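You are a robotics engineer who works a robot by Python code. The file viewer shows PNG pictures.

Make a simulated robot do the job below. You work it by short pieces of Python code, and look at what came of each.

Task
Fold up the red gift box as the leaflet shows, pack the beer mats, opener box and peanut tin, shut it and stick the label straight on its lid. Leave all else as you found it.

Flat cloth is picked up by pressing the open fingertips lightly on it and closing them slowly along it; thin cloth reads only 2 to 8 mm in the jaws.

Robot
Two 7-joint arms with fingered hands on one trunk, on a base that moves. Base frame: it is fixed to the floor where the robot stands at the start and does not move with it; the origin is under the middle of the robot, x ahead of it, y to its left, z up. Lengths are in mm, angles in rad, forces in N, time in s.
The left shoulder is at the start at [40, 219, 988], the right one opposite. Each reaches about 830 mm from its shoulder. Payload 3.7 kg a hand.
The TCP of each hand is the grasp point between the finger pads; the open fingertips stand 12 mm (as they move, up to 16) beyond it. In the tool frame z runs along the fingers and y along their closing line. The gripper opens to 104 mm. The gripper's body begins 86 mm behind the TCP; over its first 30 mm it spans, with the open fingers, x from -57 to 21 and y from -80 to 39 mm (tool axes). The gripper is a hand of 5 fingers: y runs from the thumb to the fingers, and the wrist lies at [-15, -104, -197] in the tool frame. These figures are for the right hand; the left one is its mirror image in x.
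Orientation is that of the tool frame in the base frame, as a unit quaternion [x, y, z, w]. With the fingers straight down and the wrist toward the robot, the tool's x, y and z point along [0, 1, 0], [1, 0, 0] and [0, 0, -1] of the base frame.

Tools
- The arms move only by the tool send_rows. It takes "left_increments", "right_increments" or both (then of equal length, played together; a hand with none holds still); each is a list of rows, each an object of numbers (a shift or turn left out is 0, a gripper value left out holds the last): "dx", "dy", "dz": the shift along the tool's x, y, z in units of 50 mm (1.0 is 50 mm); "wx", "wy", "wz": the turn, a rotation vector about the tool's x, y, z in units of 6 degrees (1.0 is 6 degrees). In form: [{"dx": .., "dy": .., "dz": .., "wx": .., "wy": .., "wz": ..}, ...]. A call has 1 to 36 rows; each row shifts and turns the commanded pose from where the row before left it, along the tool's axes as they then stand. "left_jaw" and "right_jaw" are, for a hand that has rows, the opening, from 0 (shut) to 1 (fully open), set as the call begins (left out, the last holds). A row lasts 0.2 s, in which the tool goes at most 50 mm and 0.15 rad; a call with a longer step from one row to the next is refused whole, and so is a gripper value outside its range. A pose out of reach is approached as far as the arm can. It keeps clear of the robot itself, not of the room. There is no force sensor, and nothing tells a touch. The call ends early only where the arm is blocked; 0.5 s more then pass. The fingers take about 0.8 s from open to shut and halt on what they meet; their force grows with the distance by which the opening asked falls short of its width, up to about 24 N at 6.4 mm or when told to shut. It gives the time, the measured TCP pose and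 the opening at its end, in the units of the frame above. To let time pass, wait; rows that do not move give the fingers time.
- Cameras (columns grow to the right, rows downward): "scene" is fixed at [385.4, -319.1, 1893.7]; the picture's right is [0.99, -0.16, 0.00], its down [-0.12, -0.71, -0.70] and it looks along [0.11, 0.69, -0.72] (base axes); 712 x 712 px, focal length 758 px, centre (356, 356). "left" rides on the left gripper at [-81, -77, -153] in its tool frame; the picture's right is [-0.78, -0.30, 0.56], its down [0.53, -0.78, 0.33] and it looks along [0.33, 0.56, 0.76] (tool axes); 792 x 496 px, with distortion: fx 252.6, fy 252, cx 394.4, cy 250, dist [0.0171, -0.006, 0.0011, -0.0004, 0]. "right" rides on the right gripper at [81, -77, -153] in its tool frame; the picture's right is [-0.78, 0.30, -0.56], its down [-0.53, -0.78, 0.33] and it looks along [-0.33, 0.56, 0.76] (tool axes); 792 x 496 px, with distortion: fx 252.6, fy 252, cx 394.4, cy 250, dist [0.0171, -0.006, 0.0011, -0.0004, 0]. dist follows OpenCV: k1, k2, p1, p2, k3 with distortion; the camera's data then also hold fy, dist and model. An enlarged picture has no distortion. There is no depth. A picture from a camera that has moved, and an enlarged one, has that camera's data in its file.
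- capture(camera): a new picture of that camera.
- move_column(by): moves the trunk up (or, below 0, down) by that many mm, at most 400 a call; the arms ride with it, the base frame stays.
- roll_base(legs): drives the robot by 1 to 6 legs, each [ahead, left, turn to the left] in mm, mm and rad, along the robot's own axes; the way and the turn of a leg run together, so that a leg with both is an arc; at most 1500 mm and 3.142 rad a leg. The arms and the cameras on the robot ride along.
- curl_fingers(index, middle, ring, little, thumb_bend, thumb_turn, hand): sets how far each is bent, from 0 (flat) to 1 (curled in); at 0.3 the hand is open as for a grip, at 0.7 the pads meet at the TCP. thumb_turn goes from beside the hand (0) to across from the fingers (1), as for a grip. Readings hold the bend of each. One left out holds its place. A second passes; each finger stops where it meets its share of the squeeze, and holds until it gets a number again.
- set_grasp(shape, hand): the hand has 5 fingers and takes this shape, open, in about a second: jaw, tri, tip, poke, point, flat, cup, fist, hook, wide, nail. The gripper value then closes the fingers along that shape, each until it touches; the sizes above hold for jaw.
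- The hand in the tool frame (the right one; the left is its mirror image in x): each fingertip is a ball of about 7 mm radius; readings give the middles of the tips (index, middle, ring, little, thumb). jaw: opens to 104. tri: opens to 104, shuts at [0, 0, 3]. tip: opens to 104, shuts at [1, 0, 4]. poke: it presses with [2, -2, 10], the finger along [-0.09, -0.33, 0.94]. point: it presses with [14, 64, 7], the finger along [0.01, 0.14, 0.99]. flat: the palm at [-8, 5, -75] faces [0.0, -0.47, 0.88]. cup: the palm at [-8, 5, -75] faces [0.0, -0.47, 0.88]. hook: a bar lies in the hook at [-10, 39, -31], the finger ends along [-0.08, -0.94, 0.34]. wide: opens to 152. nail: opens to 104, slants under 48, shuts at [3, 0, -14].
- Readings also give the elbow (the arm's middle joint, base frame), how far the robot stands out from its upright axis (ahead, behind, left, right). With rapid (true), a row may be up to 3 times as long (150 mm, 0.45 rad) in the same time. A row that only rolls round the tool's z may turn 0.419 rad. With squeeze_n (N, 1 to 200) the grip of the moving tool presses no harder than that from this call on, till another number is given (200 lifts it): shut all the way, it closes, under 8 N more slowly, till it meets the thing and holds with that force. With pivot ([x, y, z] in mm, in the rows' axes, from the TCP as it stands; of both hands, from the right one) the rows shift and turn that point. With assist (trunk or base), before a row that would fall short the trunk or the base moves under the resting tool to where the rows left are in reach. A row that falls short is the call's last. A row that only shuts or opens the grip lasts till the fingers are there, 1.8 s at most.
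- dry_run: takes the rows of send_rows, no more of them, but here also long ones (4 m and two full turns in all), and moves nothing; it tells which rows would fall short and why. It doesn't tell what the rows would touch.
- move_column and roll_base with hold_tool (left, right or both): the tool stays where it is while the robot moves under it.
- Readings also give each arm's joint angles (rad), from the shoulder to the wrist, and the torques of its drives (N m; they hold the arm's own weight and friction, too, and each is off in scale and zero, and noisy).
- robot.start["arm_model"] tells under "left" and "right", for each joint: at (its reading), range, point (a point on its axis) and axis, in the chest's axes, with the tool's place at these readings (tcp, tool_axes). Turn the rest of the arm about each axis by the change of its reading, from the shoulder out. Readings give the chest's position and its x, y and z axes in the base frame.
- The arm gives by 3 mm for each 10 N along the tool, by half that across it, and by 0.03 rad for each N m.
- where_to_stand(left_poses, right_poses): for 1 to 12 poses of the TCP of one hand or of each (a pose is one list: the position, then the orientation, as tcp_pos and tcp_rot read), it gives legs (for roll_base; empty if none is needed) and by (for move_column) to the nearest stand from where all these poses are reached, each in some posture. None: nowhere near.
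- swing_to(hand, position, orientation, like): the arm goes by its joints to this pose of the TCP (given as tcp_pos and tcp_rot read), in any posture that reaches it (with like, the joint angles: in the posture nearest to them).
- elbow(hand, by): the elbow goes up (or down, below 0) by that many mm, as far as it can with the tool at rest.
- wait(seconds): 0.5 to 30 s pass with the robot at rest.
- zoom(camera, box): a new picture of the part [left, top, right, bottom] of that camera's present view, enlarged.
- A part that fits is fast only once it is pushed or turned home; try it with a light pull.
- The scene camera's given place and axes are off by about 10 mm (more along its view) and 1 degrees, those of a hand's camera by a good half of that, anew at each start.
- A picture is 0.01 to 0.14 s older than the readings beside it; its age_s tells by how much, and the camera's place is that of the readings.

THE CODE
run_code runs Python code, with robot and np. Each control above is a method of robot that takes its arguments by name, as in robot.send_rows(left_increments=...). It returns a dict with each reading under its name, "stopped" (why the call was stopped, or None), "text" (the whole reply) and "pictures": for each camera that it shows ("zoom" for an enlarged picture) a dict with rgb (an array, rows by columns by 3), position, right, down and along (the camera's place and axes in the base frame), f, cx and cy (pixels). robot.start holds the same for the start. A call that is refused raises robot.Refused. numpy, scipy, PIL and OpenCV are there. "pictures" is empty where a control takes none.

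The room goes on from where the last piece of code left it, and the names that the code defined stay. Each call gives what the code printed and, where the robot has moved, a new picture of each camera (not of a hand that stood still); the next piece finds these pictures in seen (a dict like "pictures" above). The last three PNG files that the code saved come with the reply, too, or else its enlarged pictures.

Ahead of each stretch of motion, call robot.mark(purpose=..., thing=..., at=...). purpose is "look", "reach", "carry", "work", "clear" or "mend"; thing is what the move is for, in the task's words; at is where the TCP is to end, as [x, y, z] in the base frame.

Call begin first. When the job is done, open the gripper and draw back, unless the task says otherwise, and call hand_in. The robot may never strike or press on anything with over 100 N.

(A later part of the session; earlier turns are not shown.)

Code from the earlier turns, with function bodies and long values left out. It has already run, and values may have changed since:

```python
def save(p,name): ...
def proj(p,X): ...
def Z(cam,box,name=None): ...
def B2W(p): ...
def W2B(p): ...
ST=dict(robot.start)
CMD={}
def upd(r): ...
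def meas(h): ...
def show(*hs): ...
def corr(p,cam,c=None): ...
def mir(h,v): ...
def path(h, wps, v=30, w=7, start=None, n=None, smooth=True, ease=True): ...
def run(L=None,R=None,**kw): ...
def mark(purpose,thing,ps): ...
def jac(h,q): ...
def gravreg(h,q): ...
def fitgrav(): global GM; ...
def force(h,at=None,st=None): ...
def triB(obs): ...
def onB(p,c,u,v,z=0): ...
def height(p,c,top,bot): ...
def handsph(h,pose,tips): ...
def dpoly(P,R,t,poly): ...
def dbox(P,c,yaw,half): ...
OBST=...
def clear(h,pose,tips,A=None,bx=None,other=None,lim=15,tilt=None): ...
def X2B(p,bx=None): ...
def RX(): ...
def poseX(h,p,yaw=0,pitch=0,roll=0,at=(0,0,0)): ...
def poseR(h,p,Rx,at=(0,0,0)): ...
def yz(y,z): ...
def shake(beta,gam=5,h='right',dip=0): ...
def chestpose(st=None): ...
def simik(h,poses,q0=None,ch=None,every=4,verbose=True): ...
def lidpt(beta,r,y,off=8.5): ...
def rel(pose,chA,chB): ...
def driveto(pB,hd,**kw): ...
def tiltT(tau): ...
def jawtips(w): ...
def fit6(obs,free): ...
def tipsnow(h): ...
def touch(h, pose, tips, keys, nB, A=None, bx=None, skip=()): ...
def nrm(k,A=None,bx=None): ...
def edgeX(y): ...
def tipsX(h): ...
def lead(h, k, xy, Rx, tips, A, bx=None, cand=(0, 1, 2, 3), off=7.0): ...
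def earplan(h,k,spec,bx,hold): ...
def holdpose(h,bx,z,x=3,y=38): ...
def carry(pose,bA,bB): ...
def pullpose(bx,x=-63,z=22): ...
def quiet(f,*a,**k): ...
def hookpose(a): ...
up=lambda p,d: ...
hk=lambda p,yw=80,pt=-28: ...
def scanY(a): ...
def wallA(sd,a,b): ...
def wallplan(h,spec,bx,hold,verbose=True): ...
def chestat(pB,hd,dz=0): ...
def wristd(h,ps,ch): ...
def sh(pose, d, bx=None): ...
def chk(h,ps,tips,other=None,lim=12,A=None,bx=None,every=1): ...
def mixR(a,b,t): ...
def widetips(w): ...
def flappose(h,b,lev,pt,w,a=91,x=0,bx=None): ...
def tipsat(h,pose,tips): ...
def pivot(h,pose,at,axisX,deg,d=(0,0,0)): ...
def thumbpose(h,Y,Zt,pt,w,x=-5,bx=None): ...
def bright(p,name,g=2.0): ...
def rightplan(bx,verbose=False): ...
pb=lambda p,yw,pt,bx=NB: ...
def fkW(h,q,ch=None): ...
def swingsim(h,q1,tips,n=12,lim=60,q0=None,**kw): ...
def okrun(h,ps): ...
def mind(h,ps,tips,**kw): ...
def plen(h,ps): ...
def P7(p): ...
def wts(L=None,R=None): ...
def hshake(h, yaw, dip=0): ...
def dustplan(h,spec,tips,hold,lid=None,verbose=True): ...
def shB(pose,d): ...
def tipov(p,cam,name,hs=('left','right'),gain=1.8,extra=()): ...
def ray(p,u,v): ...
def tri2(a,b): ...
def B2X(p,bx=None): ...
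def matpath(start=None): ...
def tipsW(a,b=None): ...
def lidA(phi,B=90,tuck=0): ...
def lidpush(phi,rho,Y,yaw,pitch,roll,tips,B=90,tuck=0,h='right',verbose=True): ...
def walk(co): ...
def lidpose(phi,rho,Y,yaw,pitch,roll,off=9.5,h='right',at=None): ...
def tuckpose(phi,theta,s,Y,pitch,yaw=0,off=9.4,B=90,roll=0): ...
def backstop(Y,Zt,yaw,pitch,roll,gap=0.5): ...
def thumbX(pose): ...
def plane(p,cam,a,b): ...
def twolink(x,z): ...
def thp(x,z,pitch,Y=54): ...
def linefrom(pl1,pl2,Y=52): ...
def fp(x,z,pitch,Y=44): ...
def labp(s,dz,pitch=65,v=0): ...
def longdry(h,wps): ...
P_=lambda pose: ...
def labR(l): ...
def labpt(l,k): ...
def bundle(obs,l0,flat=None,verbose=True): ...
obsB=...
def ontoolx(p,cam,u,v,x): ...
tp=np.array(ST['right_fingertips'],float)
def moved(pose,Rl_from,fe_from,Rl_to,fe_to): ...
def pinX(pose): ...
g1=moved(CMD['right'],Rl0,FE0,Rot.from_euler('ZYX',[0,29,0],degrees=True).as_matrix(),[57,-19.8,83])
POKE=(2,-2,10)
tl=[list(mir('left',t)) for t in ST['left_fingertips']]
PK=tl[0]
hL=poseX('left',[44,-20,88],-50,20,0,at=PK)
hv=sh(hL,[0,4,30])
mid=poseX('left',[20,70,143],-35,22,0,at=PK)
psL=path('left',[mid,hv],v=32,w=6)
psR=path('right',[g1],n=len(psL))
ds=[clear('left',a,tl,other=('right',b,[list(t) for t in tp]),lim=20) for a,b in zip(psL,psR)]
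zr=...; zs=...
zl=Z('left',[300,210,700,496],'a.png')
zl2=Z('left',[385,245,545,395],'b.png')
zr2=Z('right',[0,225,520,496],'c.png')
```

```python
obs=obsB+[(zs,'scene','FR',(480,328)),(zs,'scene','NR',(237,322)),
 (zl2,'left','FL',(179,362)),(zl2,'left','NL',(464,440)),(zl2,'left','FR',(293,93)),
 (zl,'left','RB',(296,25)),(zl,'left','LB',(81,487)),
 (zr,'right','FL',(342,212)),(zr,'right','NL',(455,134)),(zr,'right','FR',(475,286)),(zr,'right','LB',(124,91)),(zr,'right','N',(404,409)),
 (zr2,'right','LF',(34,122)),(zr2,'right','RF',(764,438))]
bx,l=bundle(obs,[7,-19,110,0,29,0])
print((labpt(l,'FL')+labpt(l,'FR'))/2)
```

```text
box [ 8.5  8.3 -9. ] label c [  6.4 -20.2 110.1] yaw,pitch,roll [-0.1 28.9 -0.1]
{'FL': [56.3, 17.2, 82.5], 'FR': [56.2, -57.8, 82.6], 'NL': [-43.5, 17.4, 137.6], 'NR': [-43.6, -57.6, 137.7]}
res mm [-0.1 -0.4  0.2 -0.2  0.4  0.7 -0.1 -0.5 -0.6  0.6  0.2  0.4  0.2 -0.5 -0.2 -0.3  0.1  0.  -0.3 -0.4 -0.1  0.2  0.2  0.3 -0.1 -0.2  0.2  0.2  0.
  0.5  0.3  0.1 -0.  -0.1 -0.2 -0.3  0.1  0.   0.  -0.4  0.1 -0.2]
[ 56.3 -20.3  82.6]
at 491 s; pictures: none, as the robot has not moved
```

```python
BOX=np.array([8.5,8.3,-9.0])
c0=CMD['right']; pm=pinX(meas('right')); print('pin',pm)
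fe=np.array([56.3,-20.3,82.6]); rad=np.hypot(fe[0]-pm[0],pm[2]-fe[2]); a0=np.degrees(np.arctan2(pm[2]-fe[2],fe[0]-pm[0])); print(rad,a0)
def pinat(a): return sh(c0,np.array([56.7-rad*np.cos(np.radians(a)),pm[1]+0.4,79.2+rad*np.sin(np.radians(a))])-pm)
wps=[pinat(a) for a in np.linspace(a0,9.6,6)]
psR=path('right',wps,v=4,w=2); print(len(psR),B2X(W2B(psR[-1][0])),okrun('right',psR)[0])
hL=poseX('left',[47.5,-20,88.2],-50,20,0,at=PK)
psL=path('left',[sh(hL,[0,0,7])],n=len(psR))
mark('carry','label',psR)
run(psL,psR); show(); print(tipsX('left').round(1),tipsX('right').round(1))
zs=Z('scene',[245,300,395,450],'a.png'); zr=Z('right',[140,200,520,440],'b.png'); zl=Z('left',[300,190,700,496],'c.png')
```

```text
pin [-32.8 -18.4 129.8]
100.82778958458684 27.910162149188583
10 [-42.9 -20.2  99.1] True
left tcpB [ 52.  -14.7  96.6] err [ 1.  -1.1 -0.7] rot err [-0.1  0.3  0.1] w 0.3 bend [0.71, 0.93, 0.95, 0.96, 1.0, 1.0]
   q [0.956, 0.318, -1.129, 1.354, 1.447, -0.74, -0.592] elbowB [-266.1  294.2  238.8] tq [15.16, -1.26, 6.85, 3.99, 0.48, 0.86, 0.12]
   tipsB [[51.2, -18.0, 94.2], [50.1, 5.7, 140.0], [60.7, 20.4, 146.3], [70.0, 29.9, 151.6], [37.8, -3.5, 134.2]]
right tcpB [-38.1  -3.9  99.4] err [-1.   1.   0.4] rot err [ 0.1  0.1 -0.5] w 1.2 bend [0.71, 0.71, 1.0, 1.0, 0.69, 1.0]
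   q [0.346, 0.183, -1.33, 1.676, 1.787, 1.696, -1.621] elbowB [-271.4 -280.4  114.9] tq [8.23, -2.27, 2.44, 6.01, -0.95, -0.02, -0.09]
   tipsB [[-31.6, 3.8, 101.0], [-36.1, -13.4, 100.8], [-101.3, -19.8, 127.4], [-107.8, -30.7, 128.1], [-40.0, -4.6, 91.5]]
t 493.8 base [26.7, 375.0, 0.744] chest [30.3, 377.7, 1192.4]
[[ 46.3 -19.3  94.2]
 [ 41.5   4.  140. ]
 [ 49.7  20.1 146.3]
 [ 57.3  30.9 151.6]
 [ 30.8  -7.1 134.2]] [[ -38.9  -10.7  101. ]
 [ -40.6  -28.4  100.8]
 [-104.   -44.9  127.4]
 [-108.8  -56.7  128.1]
 [ -45.9  -20.3   91.5]]
at 494 s; pictures: scene, right, left, a.png, b.png, c.png
```

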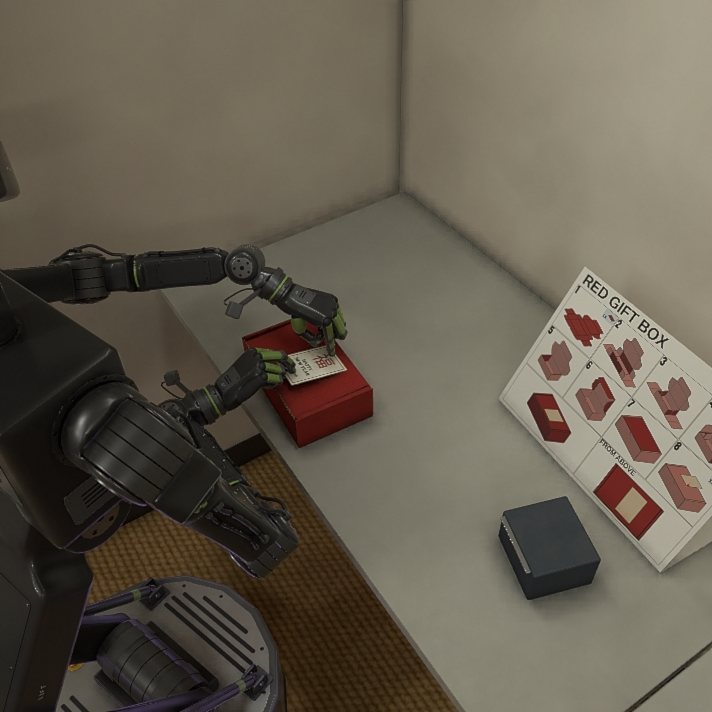

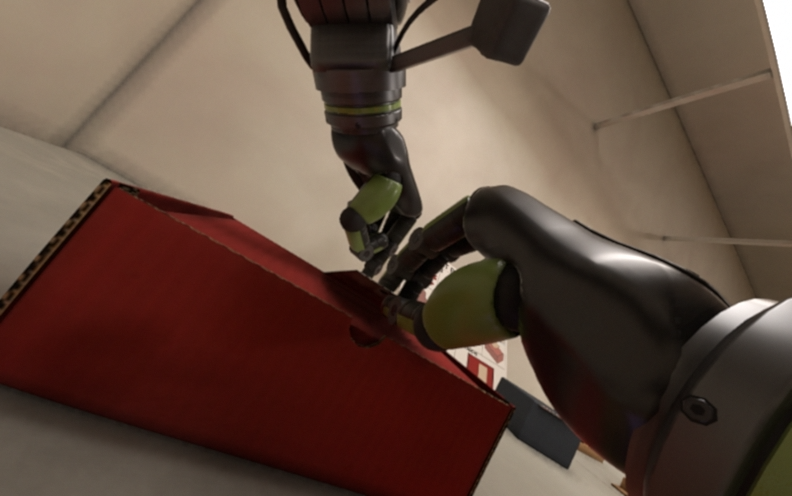

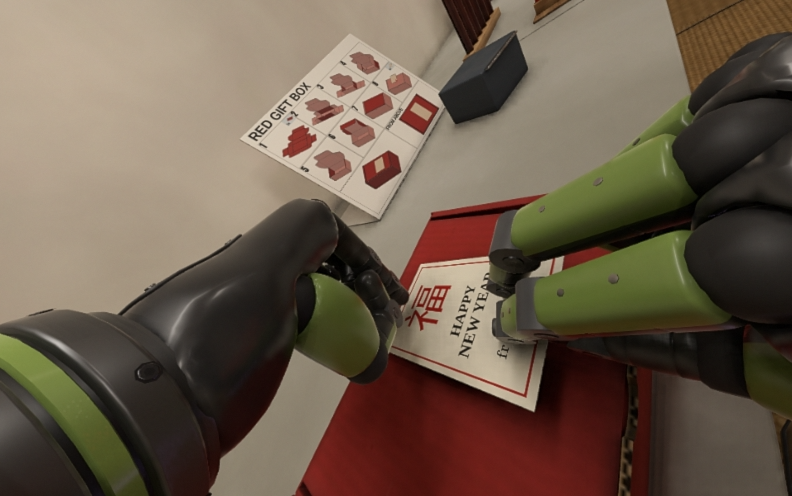

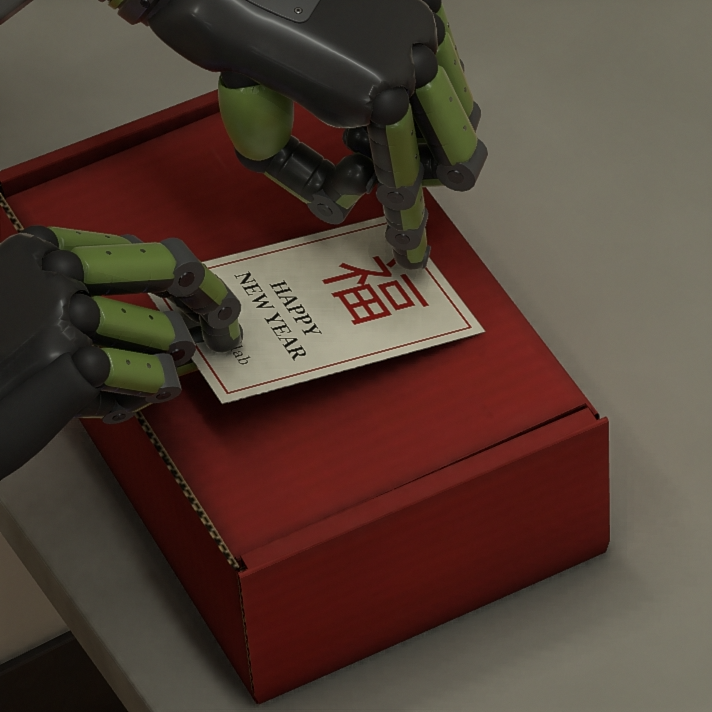

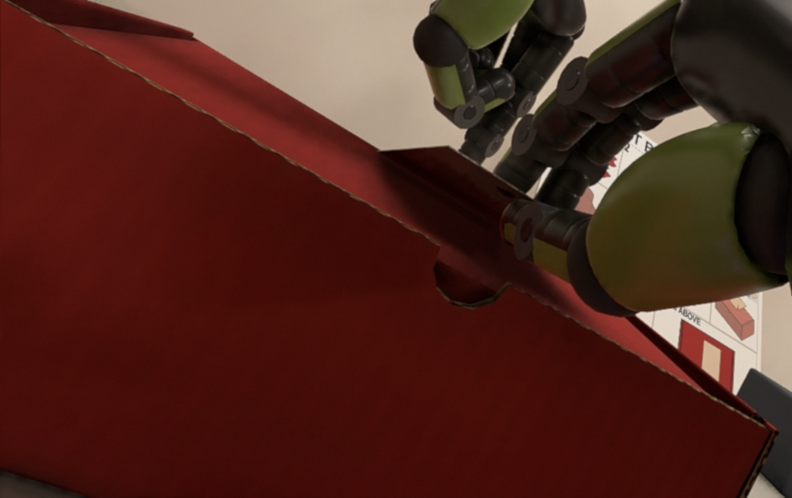

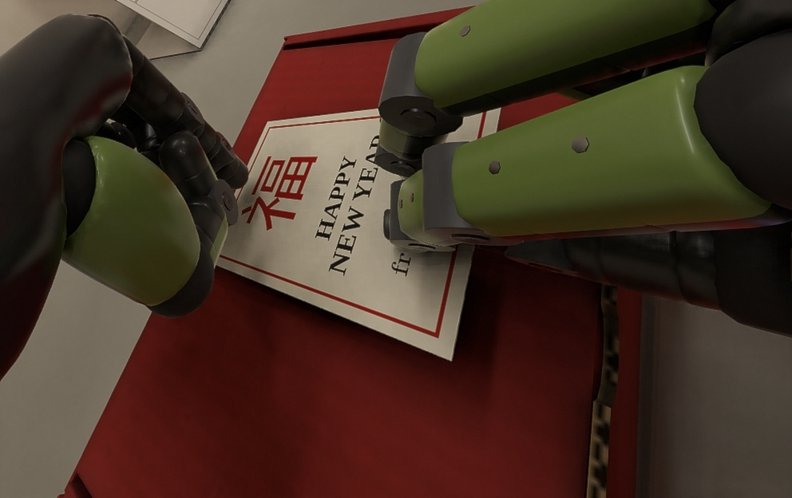

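```python
obs=obsB+[(zs,'scene','FR',(485,331)),(zs,'scene','NR',(222,404)),
 (zl,'left','NL',(452,361)),(zl,'left','FR',(267,122)),(zl,'left','RB',(284,37)),
 (zr,'right','FL',(379,152)),(zr,'right','NL',(448,146)),(zr,'right','LB',(190,32)),(zr,'right','RF',(778,432))]
bx,l=bundle(obs,[0,-19,88,0,10,0])
print((labpt(l,'FL')+labpt(l,'FR'))/2)
force('right'); force('left',at=PK)
```

```text
box [ 9.2  6.3 -9. ] label c [  2.5 -19.5  88.6] yaw,pitch,roll [0.2 9.8 0.3]
{'FL': [58.6, 18.2, 79.1], 'FR': [58.8, -56.8, 78.7], 'NL': [-53.7, 17.8, 98.6], 'NR': [-53.5, -57.2, 98.2]}
res mm [-0.1 -0.4  0.2 -0.2  0.5  0.8 -0.  -0.4 -0.5  0.7  0.3  0.5  0.2 -0.5 -0.2 -0.3 -0.3 -0.3 -0.4 -0.1 -0.   0.7  0.1 -0.6  0.8  0.3  0.2  0.6 -0.9
 -0.6 -0.  -0.4]
[ 58.7 -19.3  78.9]
right pushes with (B) [ 0.2 -0.5 -0.2] resid [ 0.5  0.8 -0.3  0.7  0.1 -0.1 -0.2]
left pushes with (B) [-0.7  0.2 -0.2] resid [-0.6 -0.3  0.7 -0.1 -0.1 -0.   0. ]
at 494 s; pictures: none, as the robot has not moved
```

```python
psR=path('right',[sh(CMD['right'],[-2,-0.4,0])],n=2); psL=path('left',[sh(CMD['left'],[1.2,-0.5,-8.5])],n=5)
mark('work','label',psL)
run(psL,psR); print(tipsX('left')[0].round(1)); F=force('left',at=PK)
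zs=Z('scene',[245,300,395,450],'a.png'); zr=Z('right',[280,210,460,350],'b.png'); zl=Z('left',[340,220,560,420],'c.png')
```

```text
[ 45.7 -21.   86.2]
left pushes with (B) [-0.9  1.  -0.8] resid [-0.5 -0.3  0.5 -0.3 -0.  -0.   0.1]
at 496 s; pictures: scene, left, a.png, b.png, c.png
```

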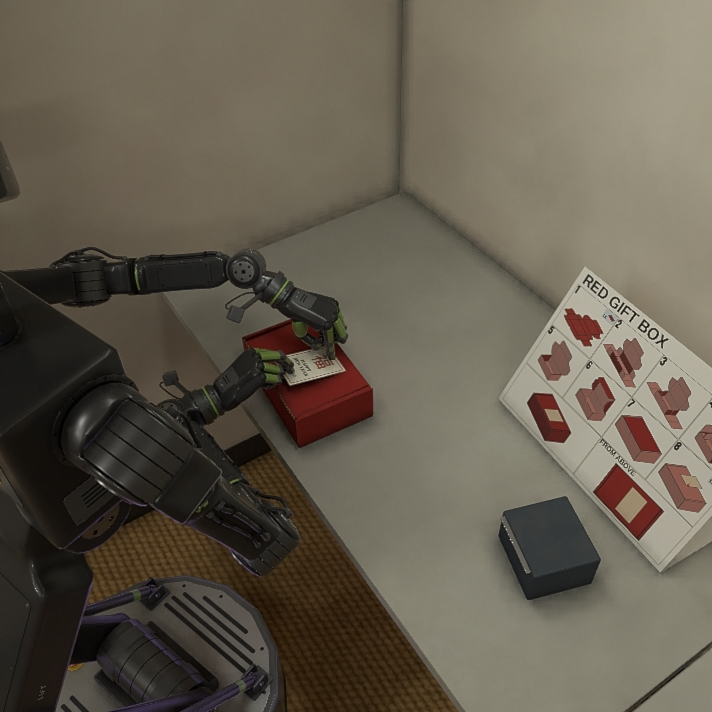

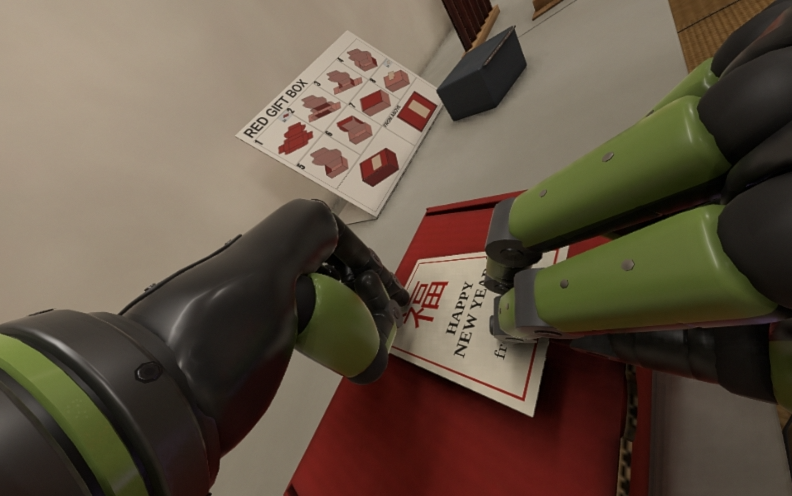

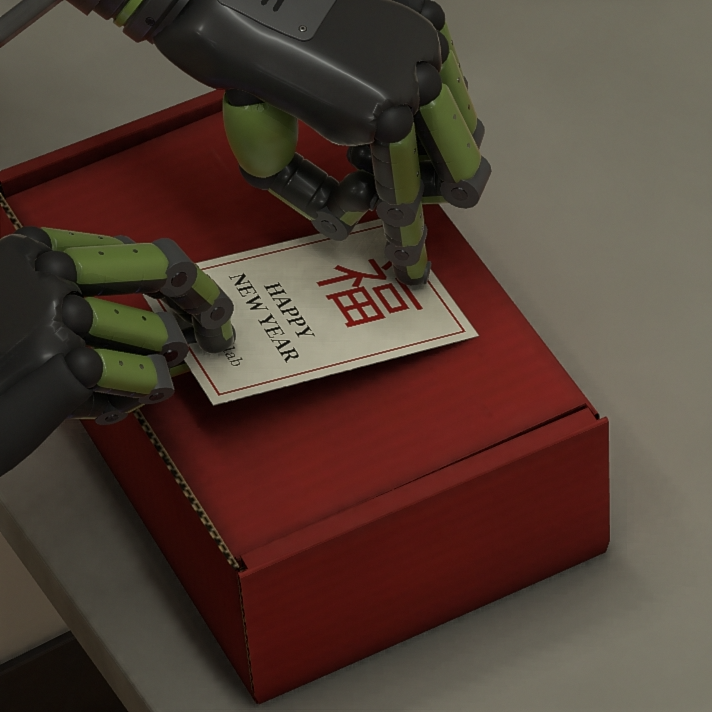

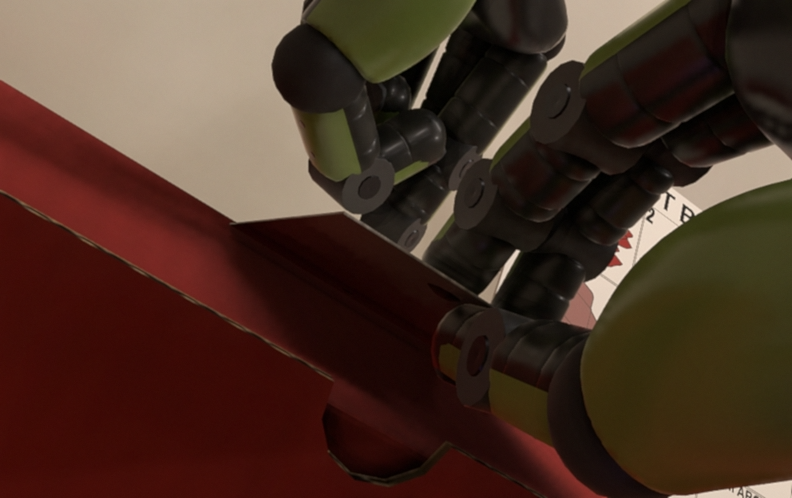

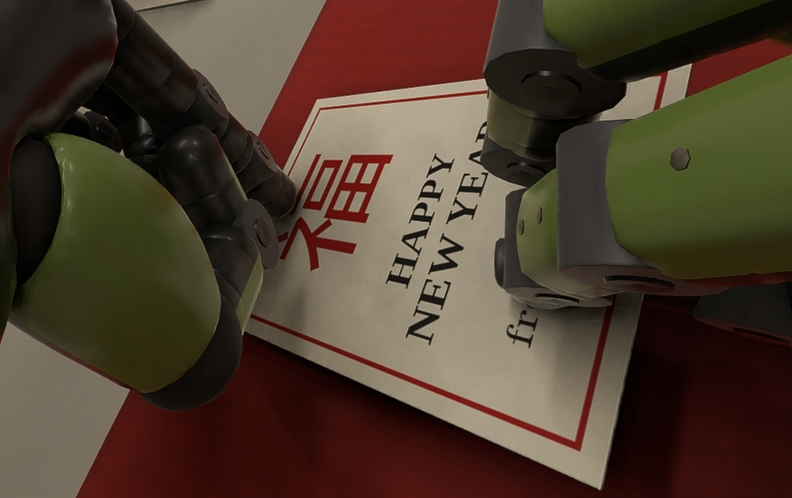

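```python
obs=obsB+[(zs,'scene','FR',(479,335)),(zs,'scene','NR',(214,405)),
 (zl,'left','NL',(601,489)),(zl,'left','FR',(317,100)),
 (zr,'right','FL',(229,223)),(zr,'right','NL',(343,212))]
zl_=Z('left',[270,180,700,496]); zr_=Z('right',[80,160,540,450]); save(zl_,'a.png'); save(zr_,'b.png')
bx,l=bundle(obs,[0,-19,88,0,10,0]); fe=(labpt(l,'FL')+labpt(l,'FR'))/2; print(fe)
if abs(l[3])<1.2 and abs(fe[0]-56.7)<2.5 and abs(fe[1]+19.9)<3:
    psL=path('left',[sh(CMD['left'],[0,0,-2])],n=1); mark('work','label',psL); run(psL,None)
    mark('clear','label',[CMD['right']])
    upd(robot.curl_fingers(index=0.58,middle=0.58,hand='right'))
    print(tipsX('left')[0].round(1),tipsX('right').round(1)); force('left',at=PK); force('right')
    zr=Z('right',[280,210,460,350],'c.png')
```

```text
box [ 7.8  7.6 -8.9] label c [ -0.2 -20.8  88.9] yaw,pitch,roll [-0.7 10.  -0.6]
{'FL': [56.3, 16.0, 78.6], 'FR': [55.5, -59.0, 79.3], 'NL': [-56.0, 17.4, 98.5], 'NR': [-56.7, -57.6, 99.2]}
res mm [-0.3 -0.4  0.  -0.3  0.5  0.7 -0.1 -0.6 -0.5  0.6  0.2  0.3  0.2 -0.5  0.2  0.1 -0.1  0.   0.   0.1 -0.2  0.  -0.  -0.   0.1  0. ]
[ 55.9 -21.5  79. ]
[ 47.5 -19.   85. ] [[ -37.9  -10.1  106.2]
 [ -38.   -26.8  107.1]
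 [-105.6  -44.8  126.5]
 [-110.7  -55.6  127.3]
 [ -48.1  -18.9   89.8]]
left pushes with (B) [-1.9  1.  -3.5] resid [-0.5 -0.2  0.5  0.  -0.2 -0.   0.1]
right pushes with (B) [-0.2 -0.9  0.1] resid [ 0.7  1.  -0.5  0.7  0.1 -0.1 -0.2]
at 498 s; pictures: scene, right, a.png, b.png, c.png
```

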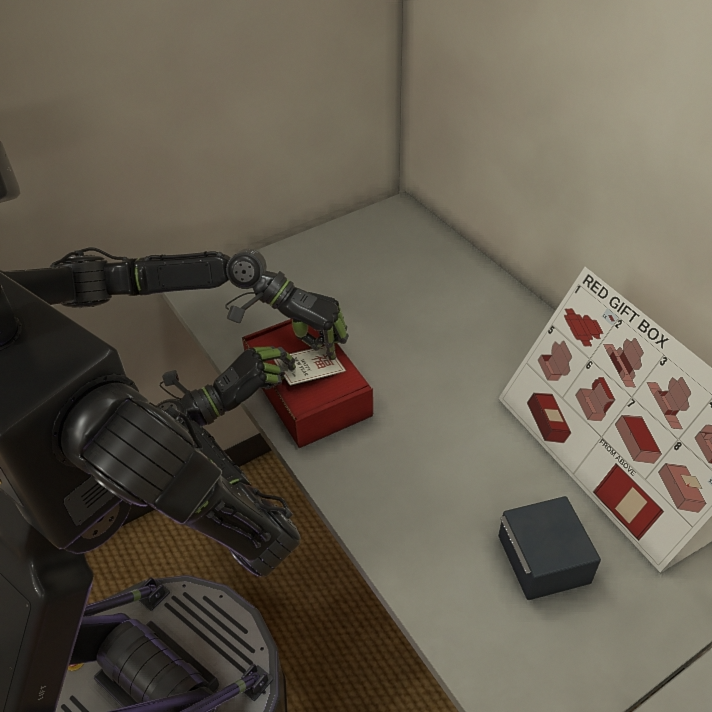

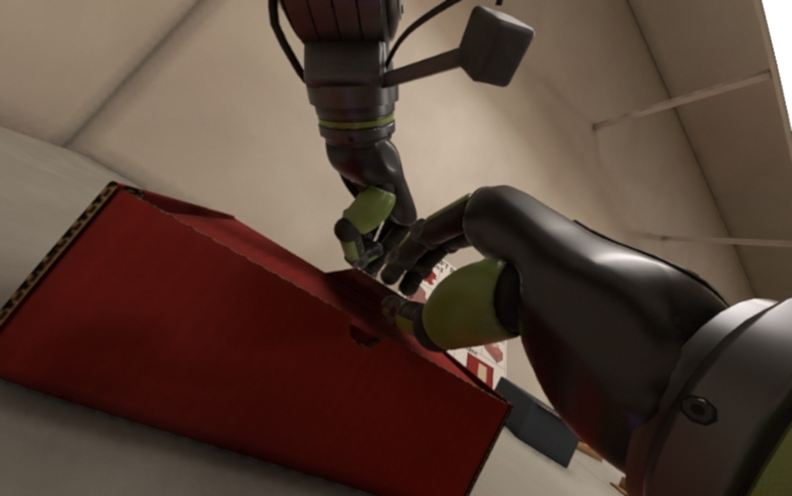

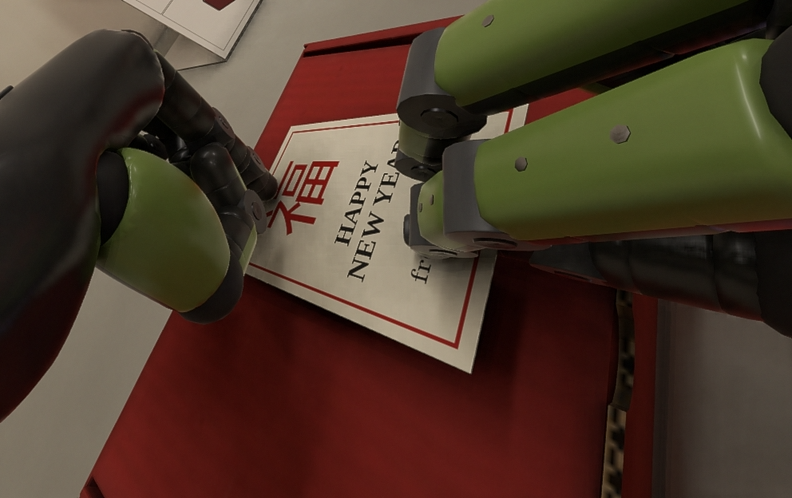

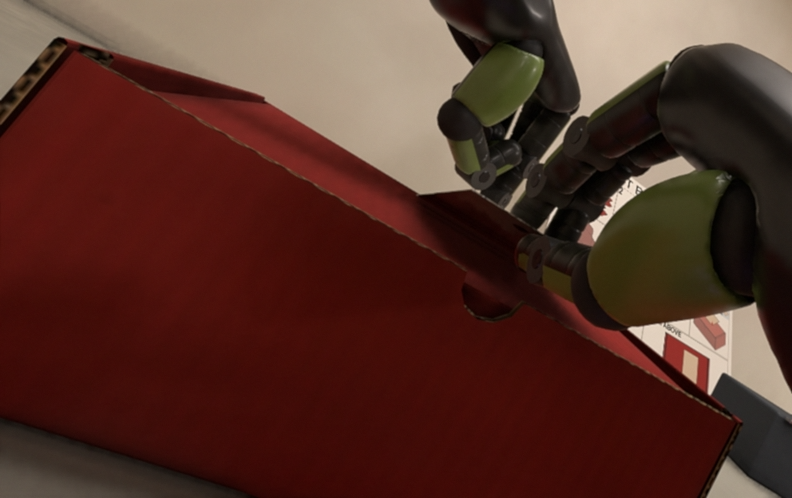

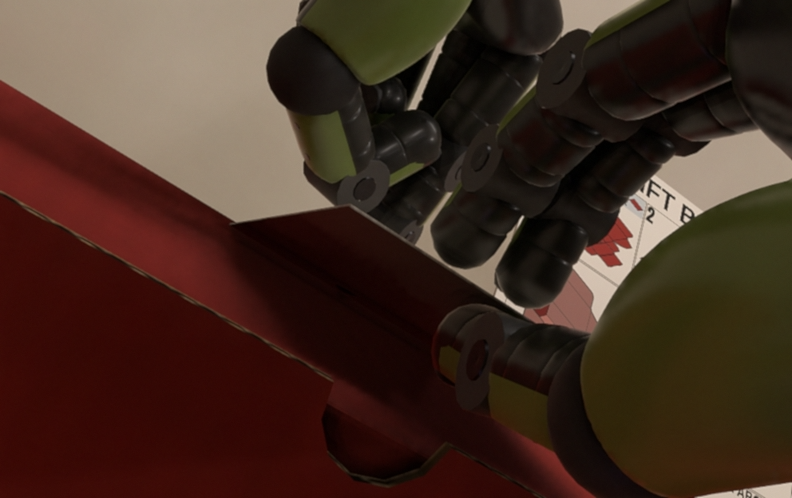

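```python
zs=Z('scene',[245,300,395,450],'a.png'); zl=Z('left',[270,180,700,496],'b.png'); zr=Z('right',[80,160,540,450],'c.png')
```

```text
at 498 s; pictures: a.png, b.png, c.png
```

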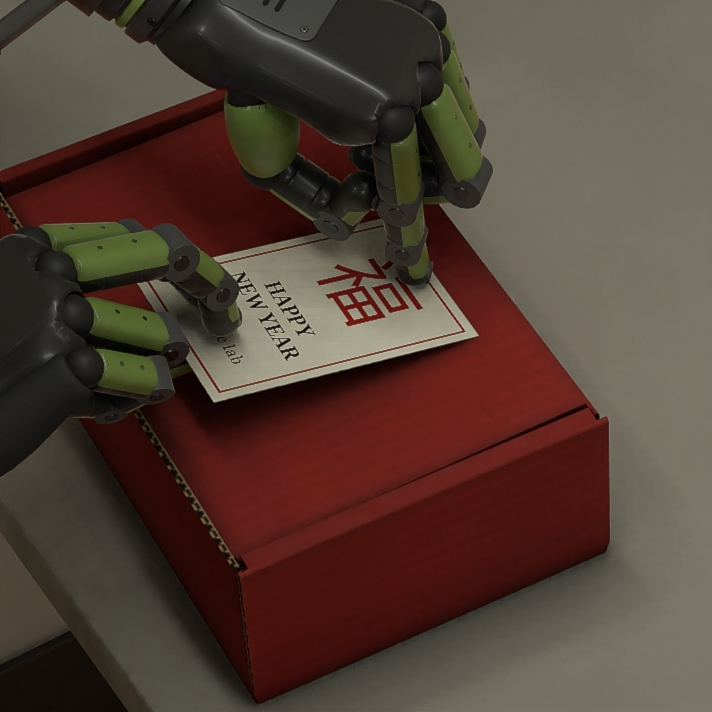

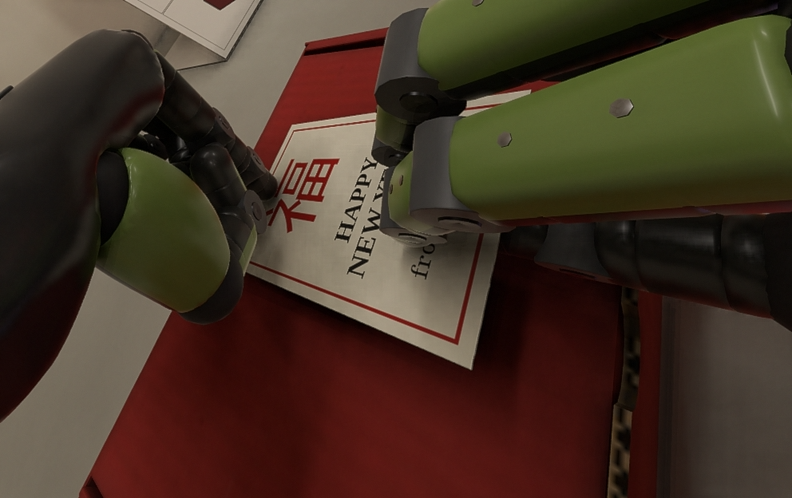

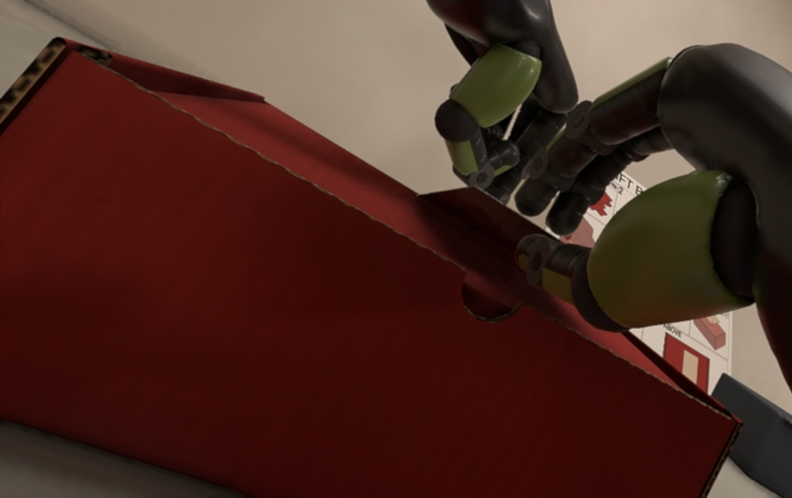

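```python
obs=obsB+[(zs,'scene','FR',(479,335)),(zs,'scene','NR',(214,403)),
 (zl,'left','NL',(472,370)),(zl,'left','FR',(291,125)),(zl,'left','NR',(531,90)),(zl,'left','RB',(305,43)),
 (zr,'right','FL',(416,195)),(zr,'right','NL',(470,187)),(zr,'right','LB',(262,96)),(zr,'right','LF',(60,38)),(zr,'right','RF',(742,423))]
bx,l=bundle(obs,[0,-19,88,0,10,0])
if abs(l[3])<1.2:
    psR=path('right',[sh(CMD['right'],[-27,0,0.5])],n=8); psL=path('left',[sh(CMD['left'],[0,0,-1])],n=6)
    print(okrun('right',psR)[0]); mark('clear','label',psR); run(psL,psR)
    print(tipsX('left')[0].round(1),tipsX('right').round(1)); force('left',at=PK); force('right')
    zs=Z('scene',[245,300,395,450],'a.png'); zl=Z('left',[270,180,700,496],'b.png'); zr=Z('right',[80,160,540,450],'c.png')
```

```text
box [ 9.5  8.3 -9.1] label c [ -0.2 -19.9  89.4] yaw,pitch,roll [-0.3 10.6 -0.3]
{'FL': [56.0, 17.4, 78.7], 'FR': [55.7, -57.6, 79.1], 'NL': [-56.0, 17.9, 99.7], 'NR': [-56.3, -57.1, 100.1]}
res mm [ 0.  -0.4  0.4 -0.1  0.3  0.7 -0.1 -0.3 -0.7  0.7  0.2  0.6  0.2 -0.5 -0.2 -0.4 -0.1 -0.3  0.  -0.1 -0.1  0.6 -0.2  0.5  0.1 -0.6  0.9  0.5  0.4
  0.2 -2.1 -0.9  1.3 -0.1  0.  -0.1]
True
[ 49.5 -20.1  85.9] [[ -61.    -9.4  117.9]
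 [ -59.9  -27.8  119.7]
 [-134.7  -44.5  127.9]
 [-139.8  -55.2  128.8]
 [ -77.3  -20.    90.9]]
left pushes with (B) [-0.3  0.2 -6.3] resid [-0.5 -0.6  0.8 -0.3 -0.  -0.1 -0. ]
right pushes with (B) [ 1.6 -0.4  0.1] resid [ 0.9  0.1 -0.5  0.2  0.1 -0.  -0.2]
at 500 s; pictures: scene, right, a.png, b.png, c.png
```

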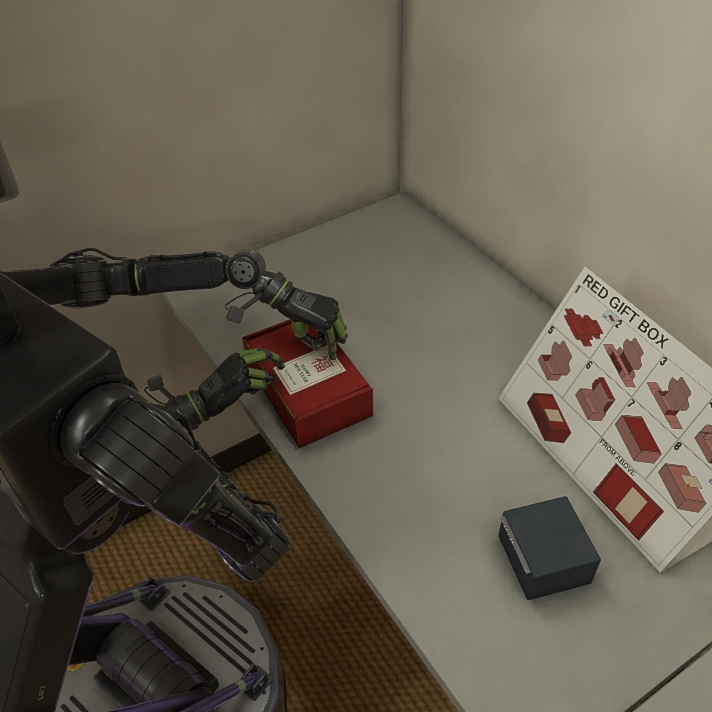

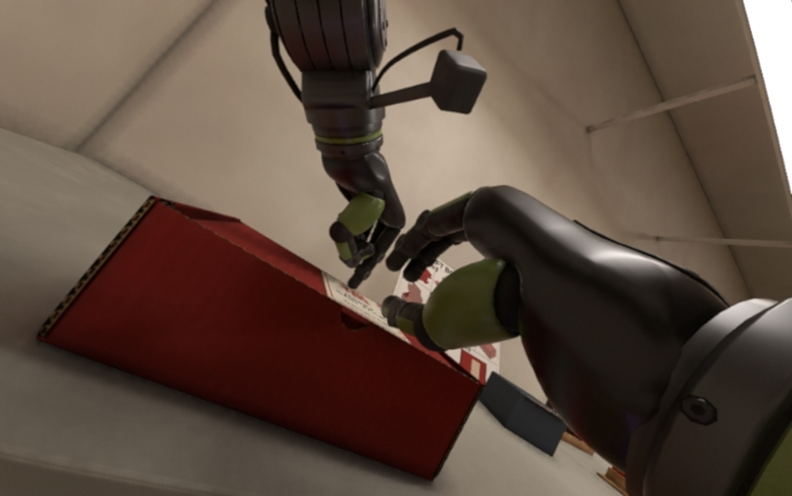

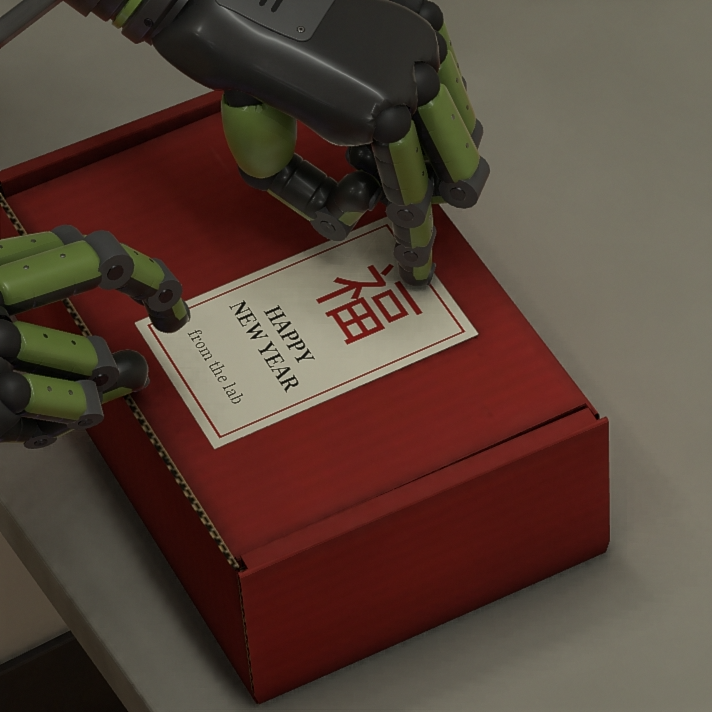

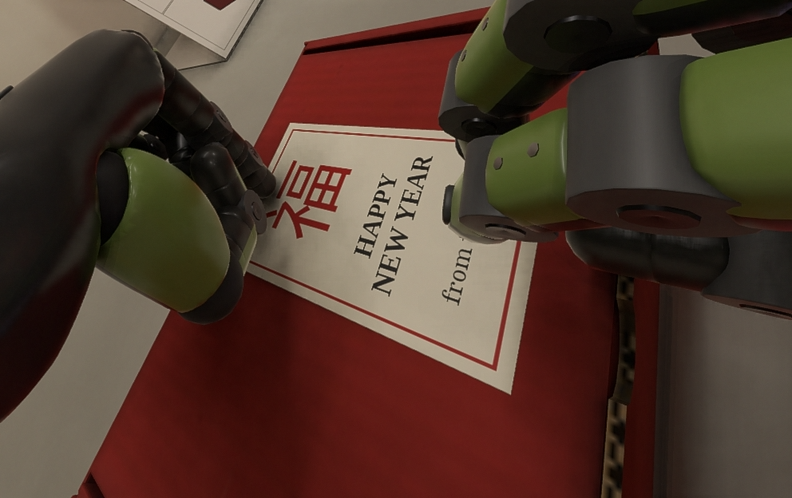

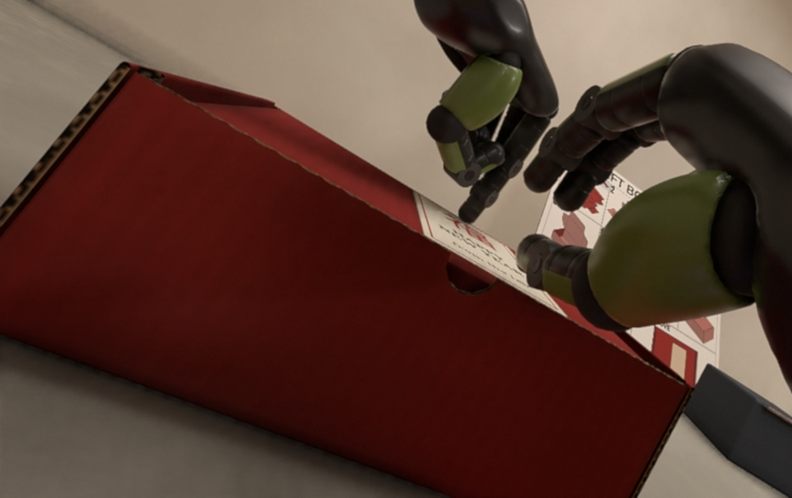

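```python
obs=obsB+[(zs,'scene','FR',(479,335)),(zs,'scene','NR',(216,449)),(zs,'scene','NL',(135,323)),
 (zl,'left','NL',(511,394)),(zl,'left','FR',(290,123)),(zl,'left','RB',(305,43)),
 (zr,'right','FL',(413,190)),(zr,'right','LB',(272,101)),(zr,'right','LF',(125,62)),(zr,'right','RF',(694,387))]
bx,l=bundle(obs,[0,-19,78,0,-1.4,0])
show()
```

```text
box [ 9.3  8.5 -9.1] label c [ -1.1 -20.4  77.6] yaw,pitch,roll [-0.1 -2.   0.2]
{'FL': [55.9, 17.0, 79.8], 'FR': [55.8, -58.0, 79.4], 'NL': [-58.0, 17.3, 75.8], 'NR': [-58.1, -57.7, 75.5]}
res mm [ 0.  -0.5  0.4 -0.1  0.3  0.7 -0.2 -0.4 -0.7  0.6  0.2  0.5  0.2 -0.5 -0.  -0.5 -0.2 -0.2 -0.1  0.3 -0.2 -0.  -0.1  0.9  0.  -0.7  1.1  0.6 -2.1
 -0.7  1.4 -0.2  0.1  0.1]
left tcpB [ 53.7 -15.7  87.5] err [ 1.5 -1.3  1.7] rot err [-0.3  0.1  0.2] w 0.3 bend [0.71, 0.93, 0.95, 0.96, 1.0, 1.0]
   q [0.939, 0.307, -1.126, 1.328, 1.459, -0.728, -0.628] elbowB [-266.9  292.1  238.1] tq [12.39, -0.46, 4.64, 2.2, 0.06, 0.06, -0.03]
   tipsB [[54.2, -19.3, 85.9], [51.6, 5.0, 130.8], [62.1, 19.7, 137.1], [71.3, 29.2, 142.4], [39.3, -4.3, 125.0]]
right tcpB [-68.3   1.3  99.8] err [-2.5  2.1  0.3] rot err [ 0.1  0.2 -0.5] w 18.9 bend [0.57, 0.57, 1.0, 1.0, 0.68, 1.0]
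   q [0.316, 0.159, -1.377, 1.7, 1.745, 1.752, -1.655] elbowB [-282.2 -275.6  113. ] tq [8.4, -3.34, 2.33, 5.43, -1.0, -0.01, -0.15]
   tipsB [[-53.2, 8.5, 117.9], [-55.0, -9.8, 119.7], [-131.5, -14.6, 127.9], [-138.2, -24.4, 128.8], [-71.0, 0.6, 90.9]]
t 499.8 base [26.7, 375.0, 0.744] chest [28.5, 377.6, 1192.2]
at 500 s; pictures: none, as the robot has not moved
```

```python
BOX=np.array([9.2,8.0,-9.05])
def lidz(x): return 79.7+(x-57)*(79.7-76.3)/114
def dabpose(x,y,dz,yw=-50): # dz above first touch
    return poseX('left',[x,y,lidz(x)+7+0.9+dz],yw,20,0,at=PK)
def dabs(pts,frm):
    ps=[]; px,py=frm
    for x,y in pts:
        sag=2*(77-x)/134
        ps+=[dabpose(px,py,3)]
        d=np.hypot(x-px,y-py); 
        ps+=[dabpose(px+(x-px)*t,py+(y-py)*t,9) for t in ((.2,.8) if d>35 else (.5,))]
        ps+=[dabpose(x,y,4),dabpose(x,y,-1),dabpose(x,y,-5-sag),dabpose(x,y,-5-sag),dabpose(x,y,-5-sag)]
        px,py=x,y
    return ps
cur=B2X(W2B(CMD['left'][0]+CMD['left'][1]@mir('left',PK))); print(cur)
L1=dabs([(43,6),(43,-46)],cur[:2]); L2=dabs([(-1,-20)],(43,-46)); 
cR=CMD['right']
r1=sh(cR,[-8,-5,35]); r2=poseX('right',[-60,-105,170],-4,52,0); r3=poseX('right',[10,-190,185],-10,45,0)
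R1=path('right',[r1,r2],v=22,w=4); R2=path('right',[r3],v=25,w=4,start=R1[-1]); print(len(L1),len(R1),len(R2))
print(okrun('left',L1+L2)[0],okrun('right',R1+R2)[1][:200]); simik('right',R1+R2,every=5)
tr=[list(t) for t in ST['right_fingertips']]
for i,b in enumerate(R1+R2):
    a=(L1+L2)[min(i,len(L1+L2)-1)]; s=clear('right',b,tr if i<len(R1) else widetips(104),other=('left',a,tl),lim=25)
    if s: print(i,s)
sc=corr(seen['scene'],'scene'); P,r,nm=handsph('right',r3,widetips(104)); uv=proj(sc,np.array([B2W(p) for p in P])); print(uv.min(0),uv.max(0))
```

```text
[ 48.  -20.3  83.7]
15 7 6
True every row is in reach
right fingertips at the last pose, as now bent (base frame): [[511.0, 514.0, 981.0], [514.0, 496.0, 981.0], [449.0, 469.0, 1011.0], [446.0, 458.0, 1013.0], [489.0, 500.0, 959.0]]
   0 [0.32, 0.17, -1.38, 1.74, 1.74, 1.75, -1.69] e0.0 elb [-279. -280.  111.] wr [-292.   13.  111.]
   5 [0.3, 0.29, -1.26, 2.15, 1.86, 1.84, -1.95] e0.0 elb [-276. -318.  116.] wr [-288.  -38.  204.]
   10 [0.3, 0.48, -1.04, 2.31, 2.12, 1.84, -1.97] e0.0 elb [-264. -377.  137.] wr [-238. -103.  238.]
   12 [0.3, 0.55, -0.94, 2.34, 2.23, 1.83, -1.97] e0.0 elb [-260. -397.  147.] wr [-217. -126.  251.]
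0 F/thumb:15 lid/thumb:19 tuck/thumb:19
[225.  353.3] [388.8 410.3]
at 500 s; pictures: scene
```

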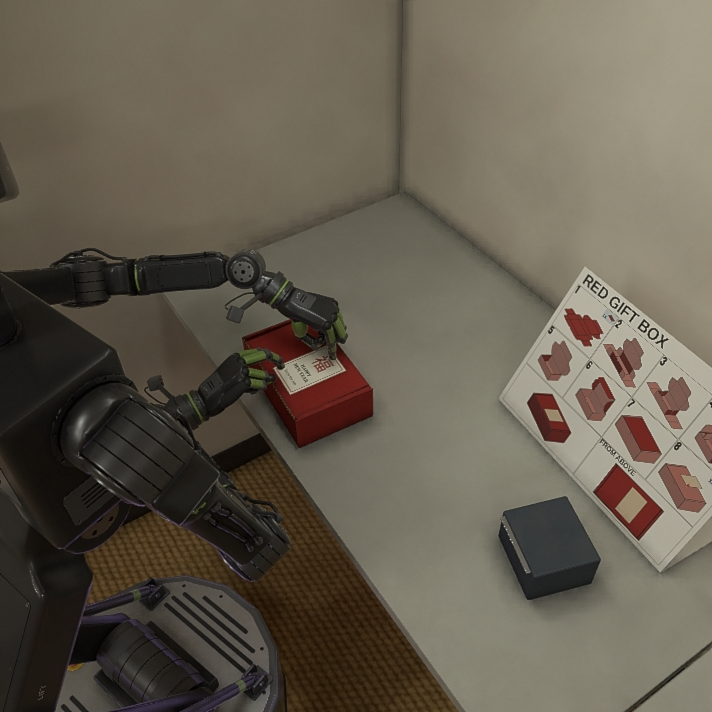

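```python
print(B2X(W2B(sc['position'])).round(0), {k:(np.round(o[0],0) if hasattr(o[0],'__len__') else o[0],o[1:]) for k,o in OBST.items()})
for p,yw,pt in (([10,-300,170],-25,50),([30,-330,170],-25,55),([0,-340,150],-30,55),([-20,-360,150],-35,55)):
    r3=poseX('right',p,yw,pt,0); R2=path('right',[r3],v=36,w=5,start=R1[-1])
    P,r,nm=handsph('right',r3,widetips(104)); uv=proj(sc,np.array([B2W(q) for q in P]))
    print(p,len(R2),okrun('right',R1+R2)[1][:160],uv.min(0),uv.max(0),clear('right',r3,widetips(104),lim=60)); simik('right',R1+R2,every=100)
```

```text
[-372. -921. 1099.] {'table': (array([ 212, -301,  -15]), (-4.6, array([348, 740,  15]))), 'disp': (array([  94., -527.,   38.]), (-23, array([55. , 58. , 37.5])))}
[10, -300, 170] 7 every row is in reach
right fingertips at the last pose, as now bent (base frame): [[548.0, 405.0, 967.0], [547.0, 387.0, 968.0], [474.0, 379.0, 992.0], [468.0, [247.1 388.2] [420.8 458.6] 
   0 [0.32, 0.17, -1.38, 1.74, 1.74, 1.75, -1.69] e0.0 elb [-279. -280.  111.] wr [-292.   13.  111.]
   13 [0.14, 0.76, -0.87, 2.35, 2.14, 1.95, -1.77] e0.0 elb [-291. -461.  173.] wr [-217. -180.  217.]
[30, -330, 170] 8 every row is in reach
right fingertips at the last pose, as now bent (base frame): [[576.0, 383.0, 969.0], [574.0, 366.0, 970.0], [500.0, 357.0, 987.0], [494.0, [266.9 402.6] [440.6 468. ] 
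   0 [0.32, 0.17, -1.38, 1.74, 1.74, 1.75, -1.69] e0.0 elb [-279. -280.  111.] wr [-292.   13.  111.]
   14 [0.12, 0.88, -0.86, 2.3, 2.15, 1.9, -1.63] e0.0 elb [-293. -491.  200.] wr [-205. -211.  198.]
[0, -340, 150] 8 every row is in reach
right fingertips at the last pose, as now bent (base frame): [[551.0, 363.0, 949.0], [548.0, 345.0, 950.0], [473.0, 343.0, 967.0], [466.0, [252.6 414.4] [425.9 486.2] 
   0 [0.32, 0.17, -1.38, 1.74, 1.74, 1.75, -1.69] e0.0 elb [-279. -280.  111.] wr [-292.   13.  111.]
   14 [0.03, 0.81, -0.86, 2.28, 2.03, 1.98, -1.64] e0.0 elb [-314. -480.  181.] wr [-226. -200.  178.]
[-20, -360, 150] 9 every row is in reach
right fingertips at the last pose, as now bent (base frame): [[539.0, 335.0, 949.0], [535.0, 318.0, 950.0], [460.0, 323.0, 967.0], [452.0, [246.7 420.2] [420.9 499.3] 
   0 [0.32, 0.17, -1.38, 1.74, 1.74, 1.75, -1.69] e0.0 elb [-279. -280.  111.] wr [-292.   13.  111.]
   15 [-0.1, 0.74, -0.74, 2.3, 1.94, 1.98, -1.69] e0.0 elb [-347. -473.  167.] wr [-237. -201.  178.]
at 500 s; pictures: scene
```

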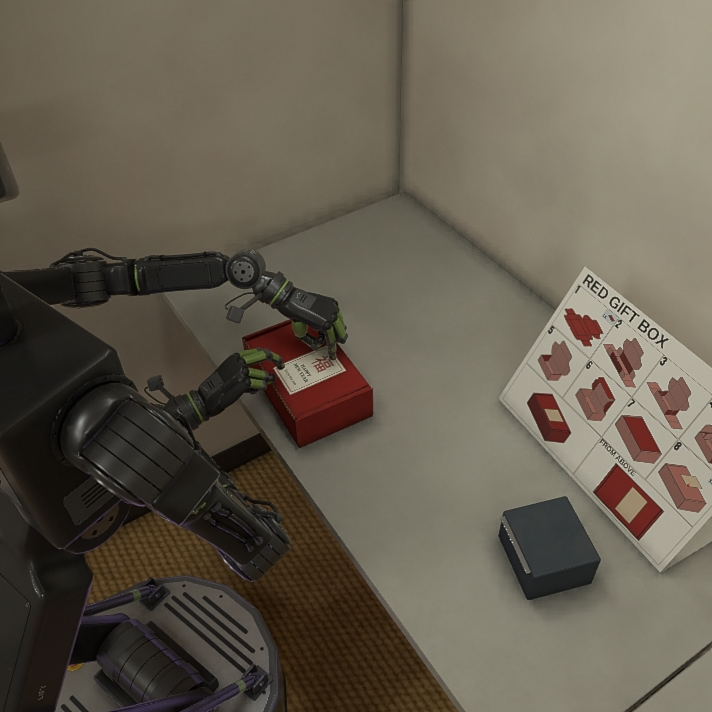

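```python
r2=poseX('right',[-60,-115,160],-4,56,0); r3=poseX('right',[25,-320,155],-12,56,0)
RA=path('right',[r1,r2,r3],v=30,w=4); print(len(RA))
L1=dabs([(43,6),(43,-46),(-1,-20)],cur[:2])
k=7
bad=[(i,clear('right',b,tr if i<k else widetips(104),other=('left',L1[min(i,len(L1)-1)],tl),lim=14)) for i,b in enumerate(RA)]; bad=[b for b in bad if b[1]]
ok=okrun('right',RA); print(bad,ok[1][:100],okrun('left',L1)[0]); simik('right',RA,every=6)
if ok[0] and not [b for b in bad if b[0]>0]:
    mark('work','label',L1)
    run(L1[:k],RA[:k]); print(tipsX('left')[0].round(1)); force('left',at=PK)
    run(L1[k:],RA[k:],right_jaw=1); print(tipsX('left')[0].round(1)); force('left',at=PK)
    zs=Z('scene',[245,300,395,450],'a.png'); zl=Z('left',[230,150,700,496],'b.png')
```

```text
13
[] every row is in reach
right fingertips at the last pose, as now bent (base frame): [[565.0, 395.0, 9 True
   0 [0.32, 0.17, -1.38, 1.76, 1.74, 1.76, -1.71] e0.0 elb [-279. -280.  111.] wr [-294.   13.  116.]
   6 [0.23, 0.55, -1.22, 2.25, 1.87, 1.83, -1.81] e0.0 elb [-282. -401.  139.] wr [-278. -110.  184.]
   12 [0.12, 1.06, -1.02, 2.32, 2.15, 1.76, -1.41] e0.0 elb [-292. -525.  243.] wr [-229. -246.  179.]
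[40.5  5.8 83.3]
left pushes with (B) [ 1.2  0.6 -5.2] resid [-0.7 -0.2  0.6  0.1 -0.1 -0.   0. ]
[ -2.1 -20.5  81.7]
left pushes with (B) [-0.   0.3 -5.8] resid [-0.7 -0.5  0.8 -0.2 -0.  -0.1  0. ]
at 506 s; pictures: scene, right, left, a.png, b.png
```

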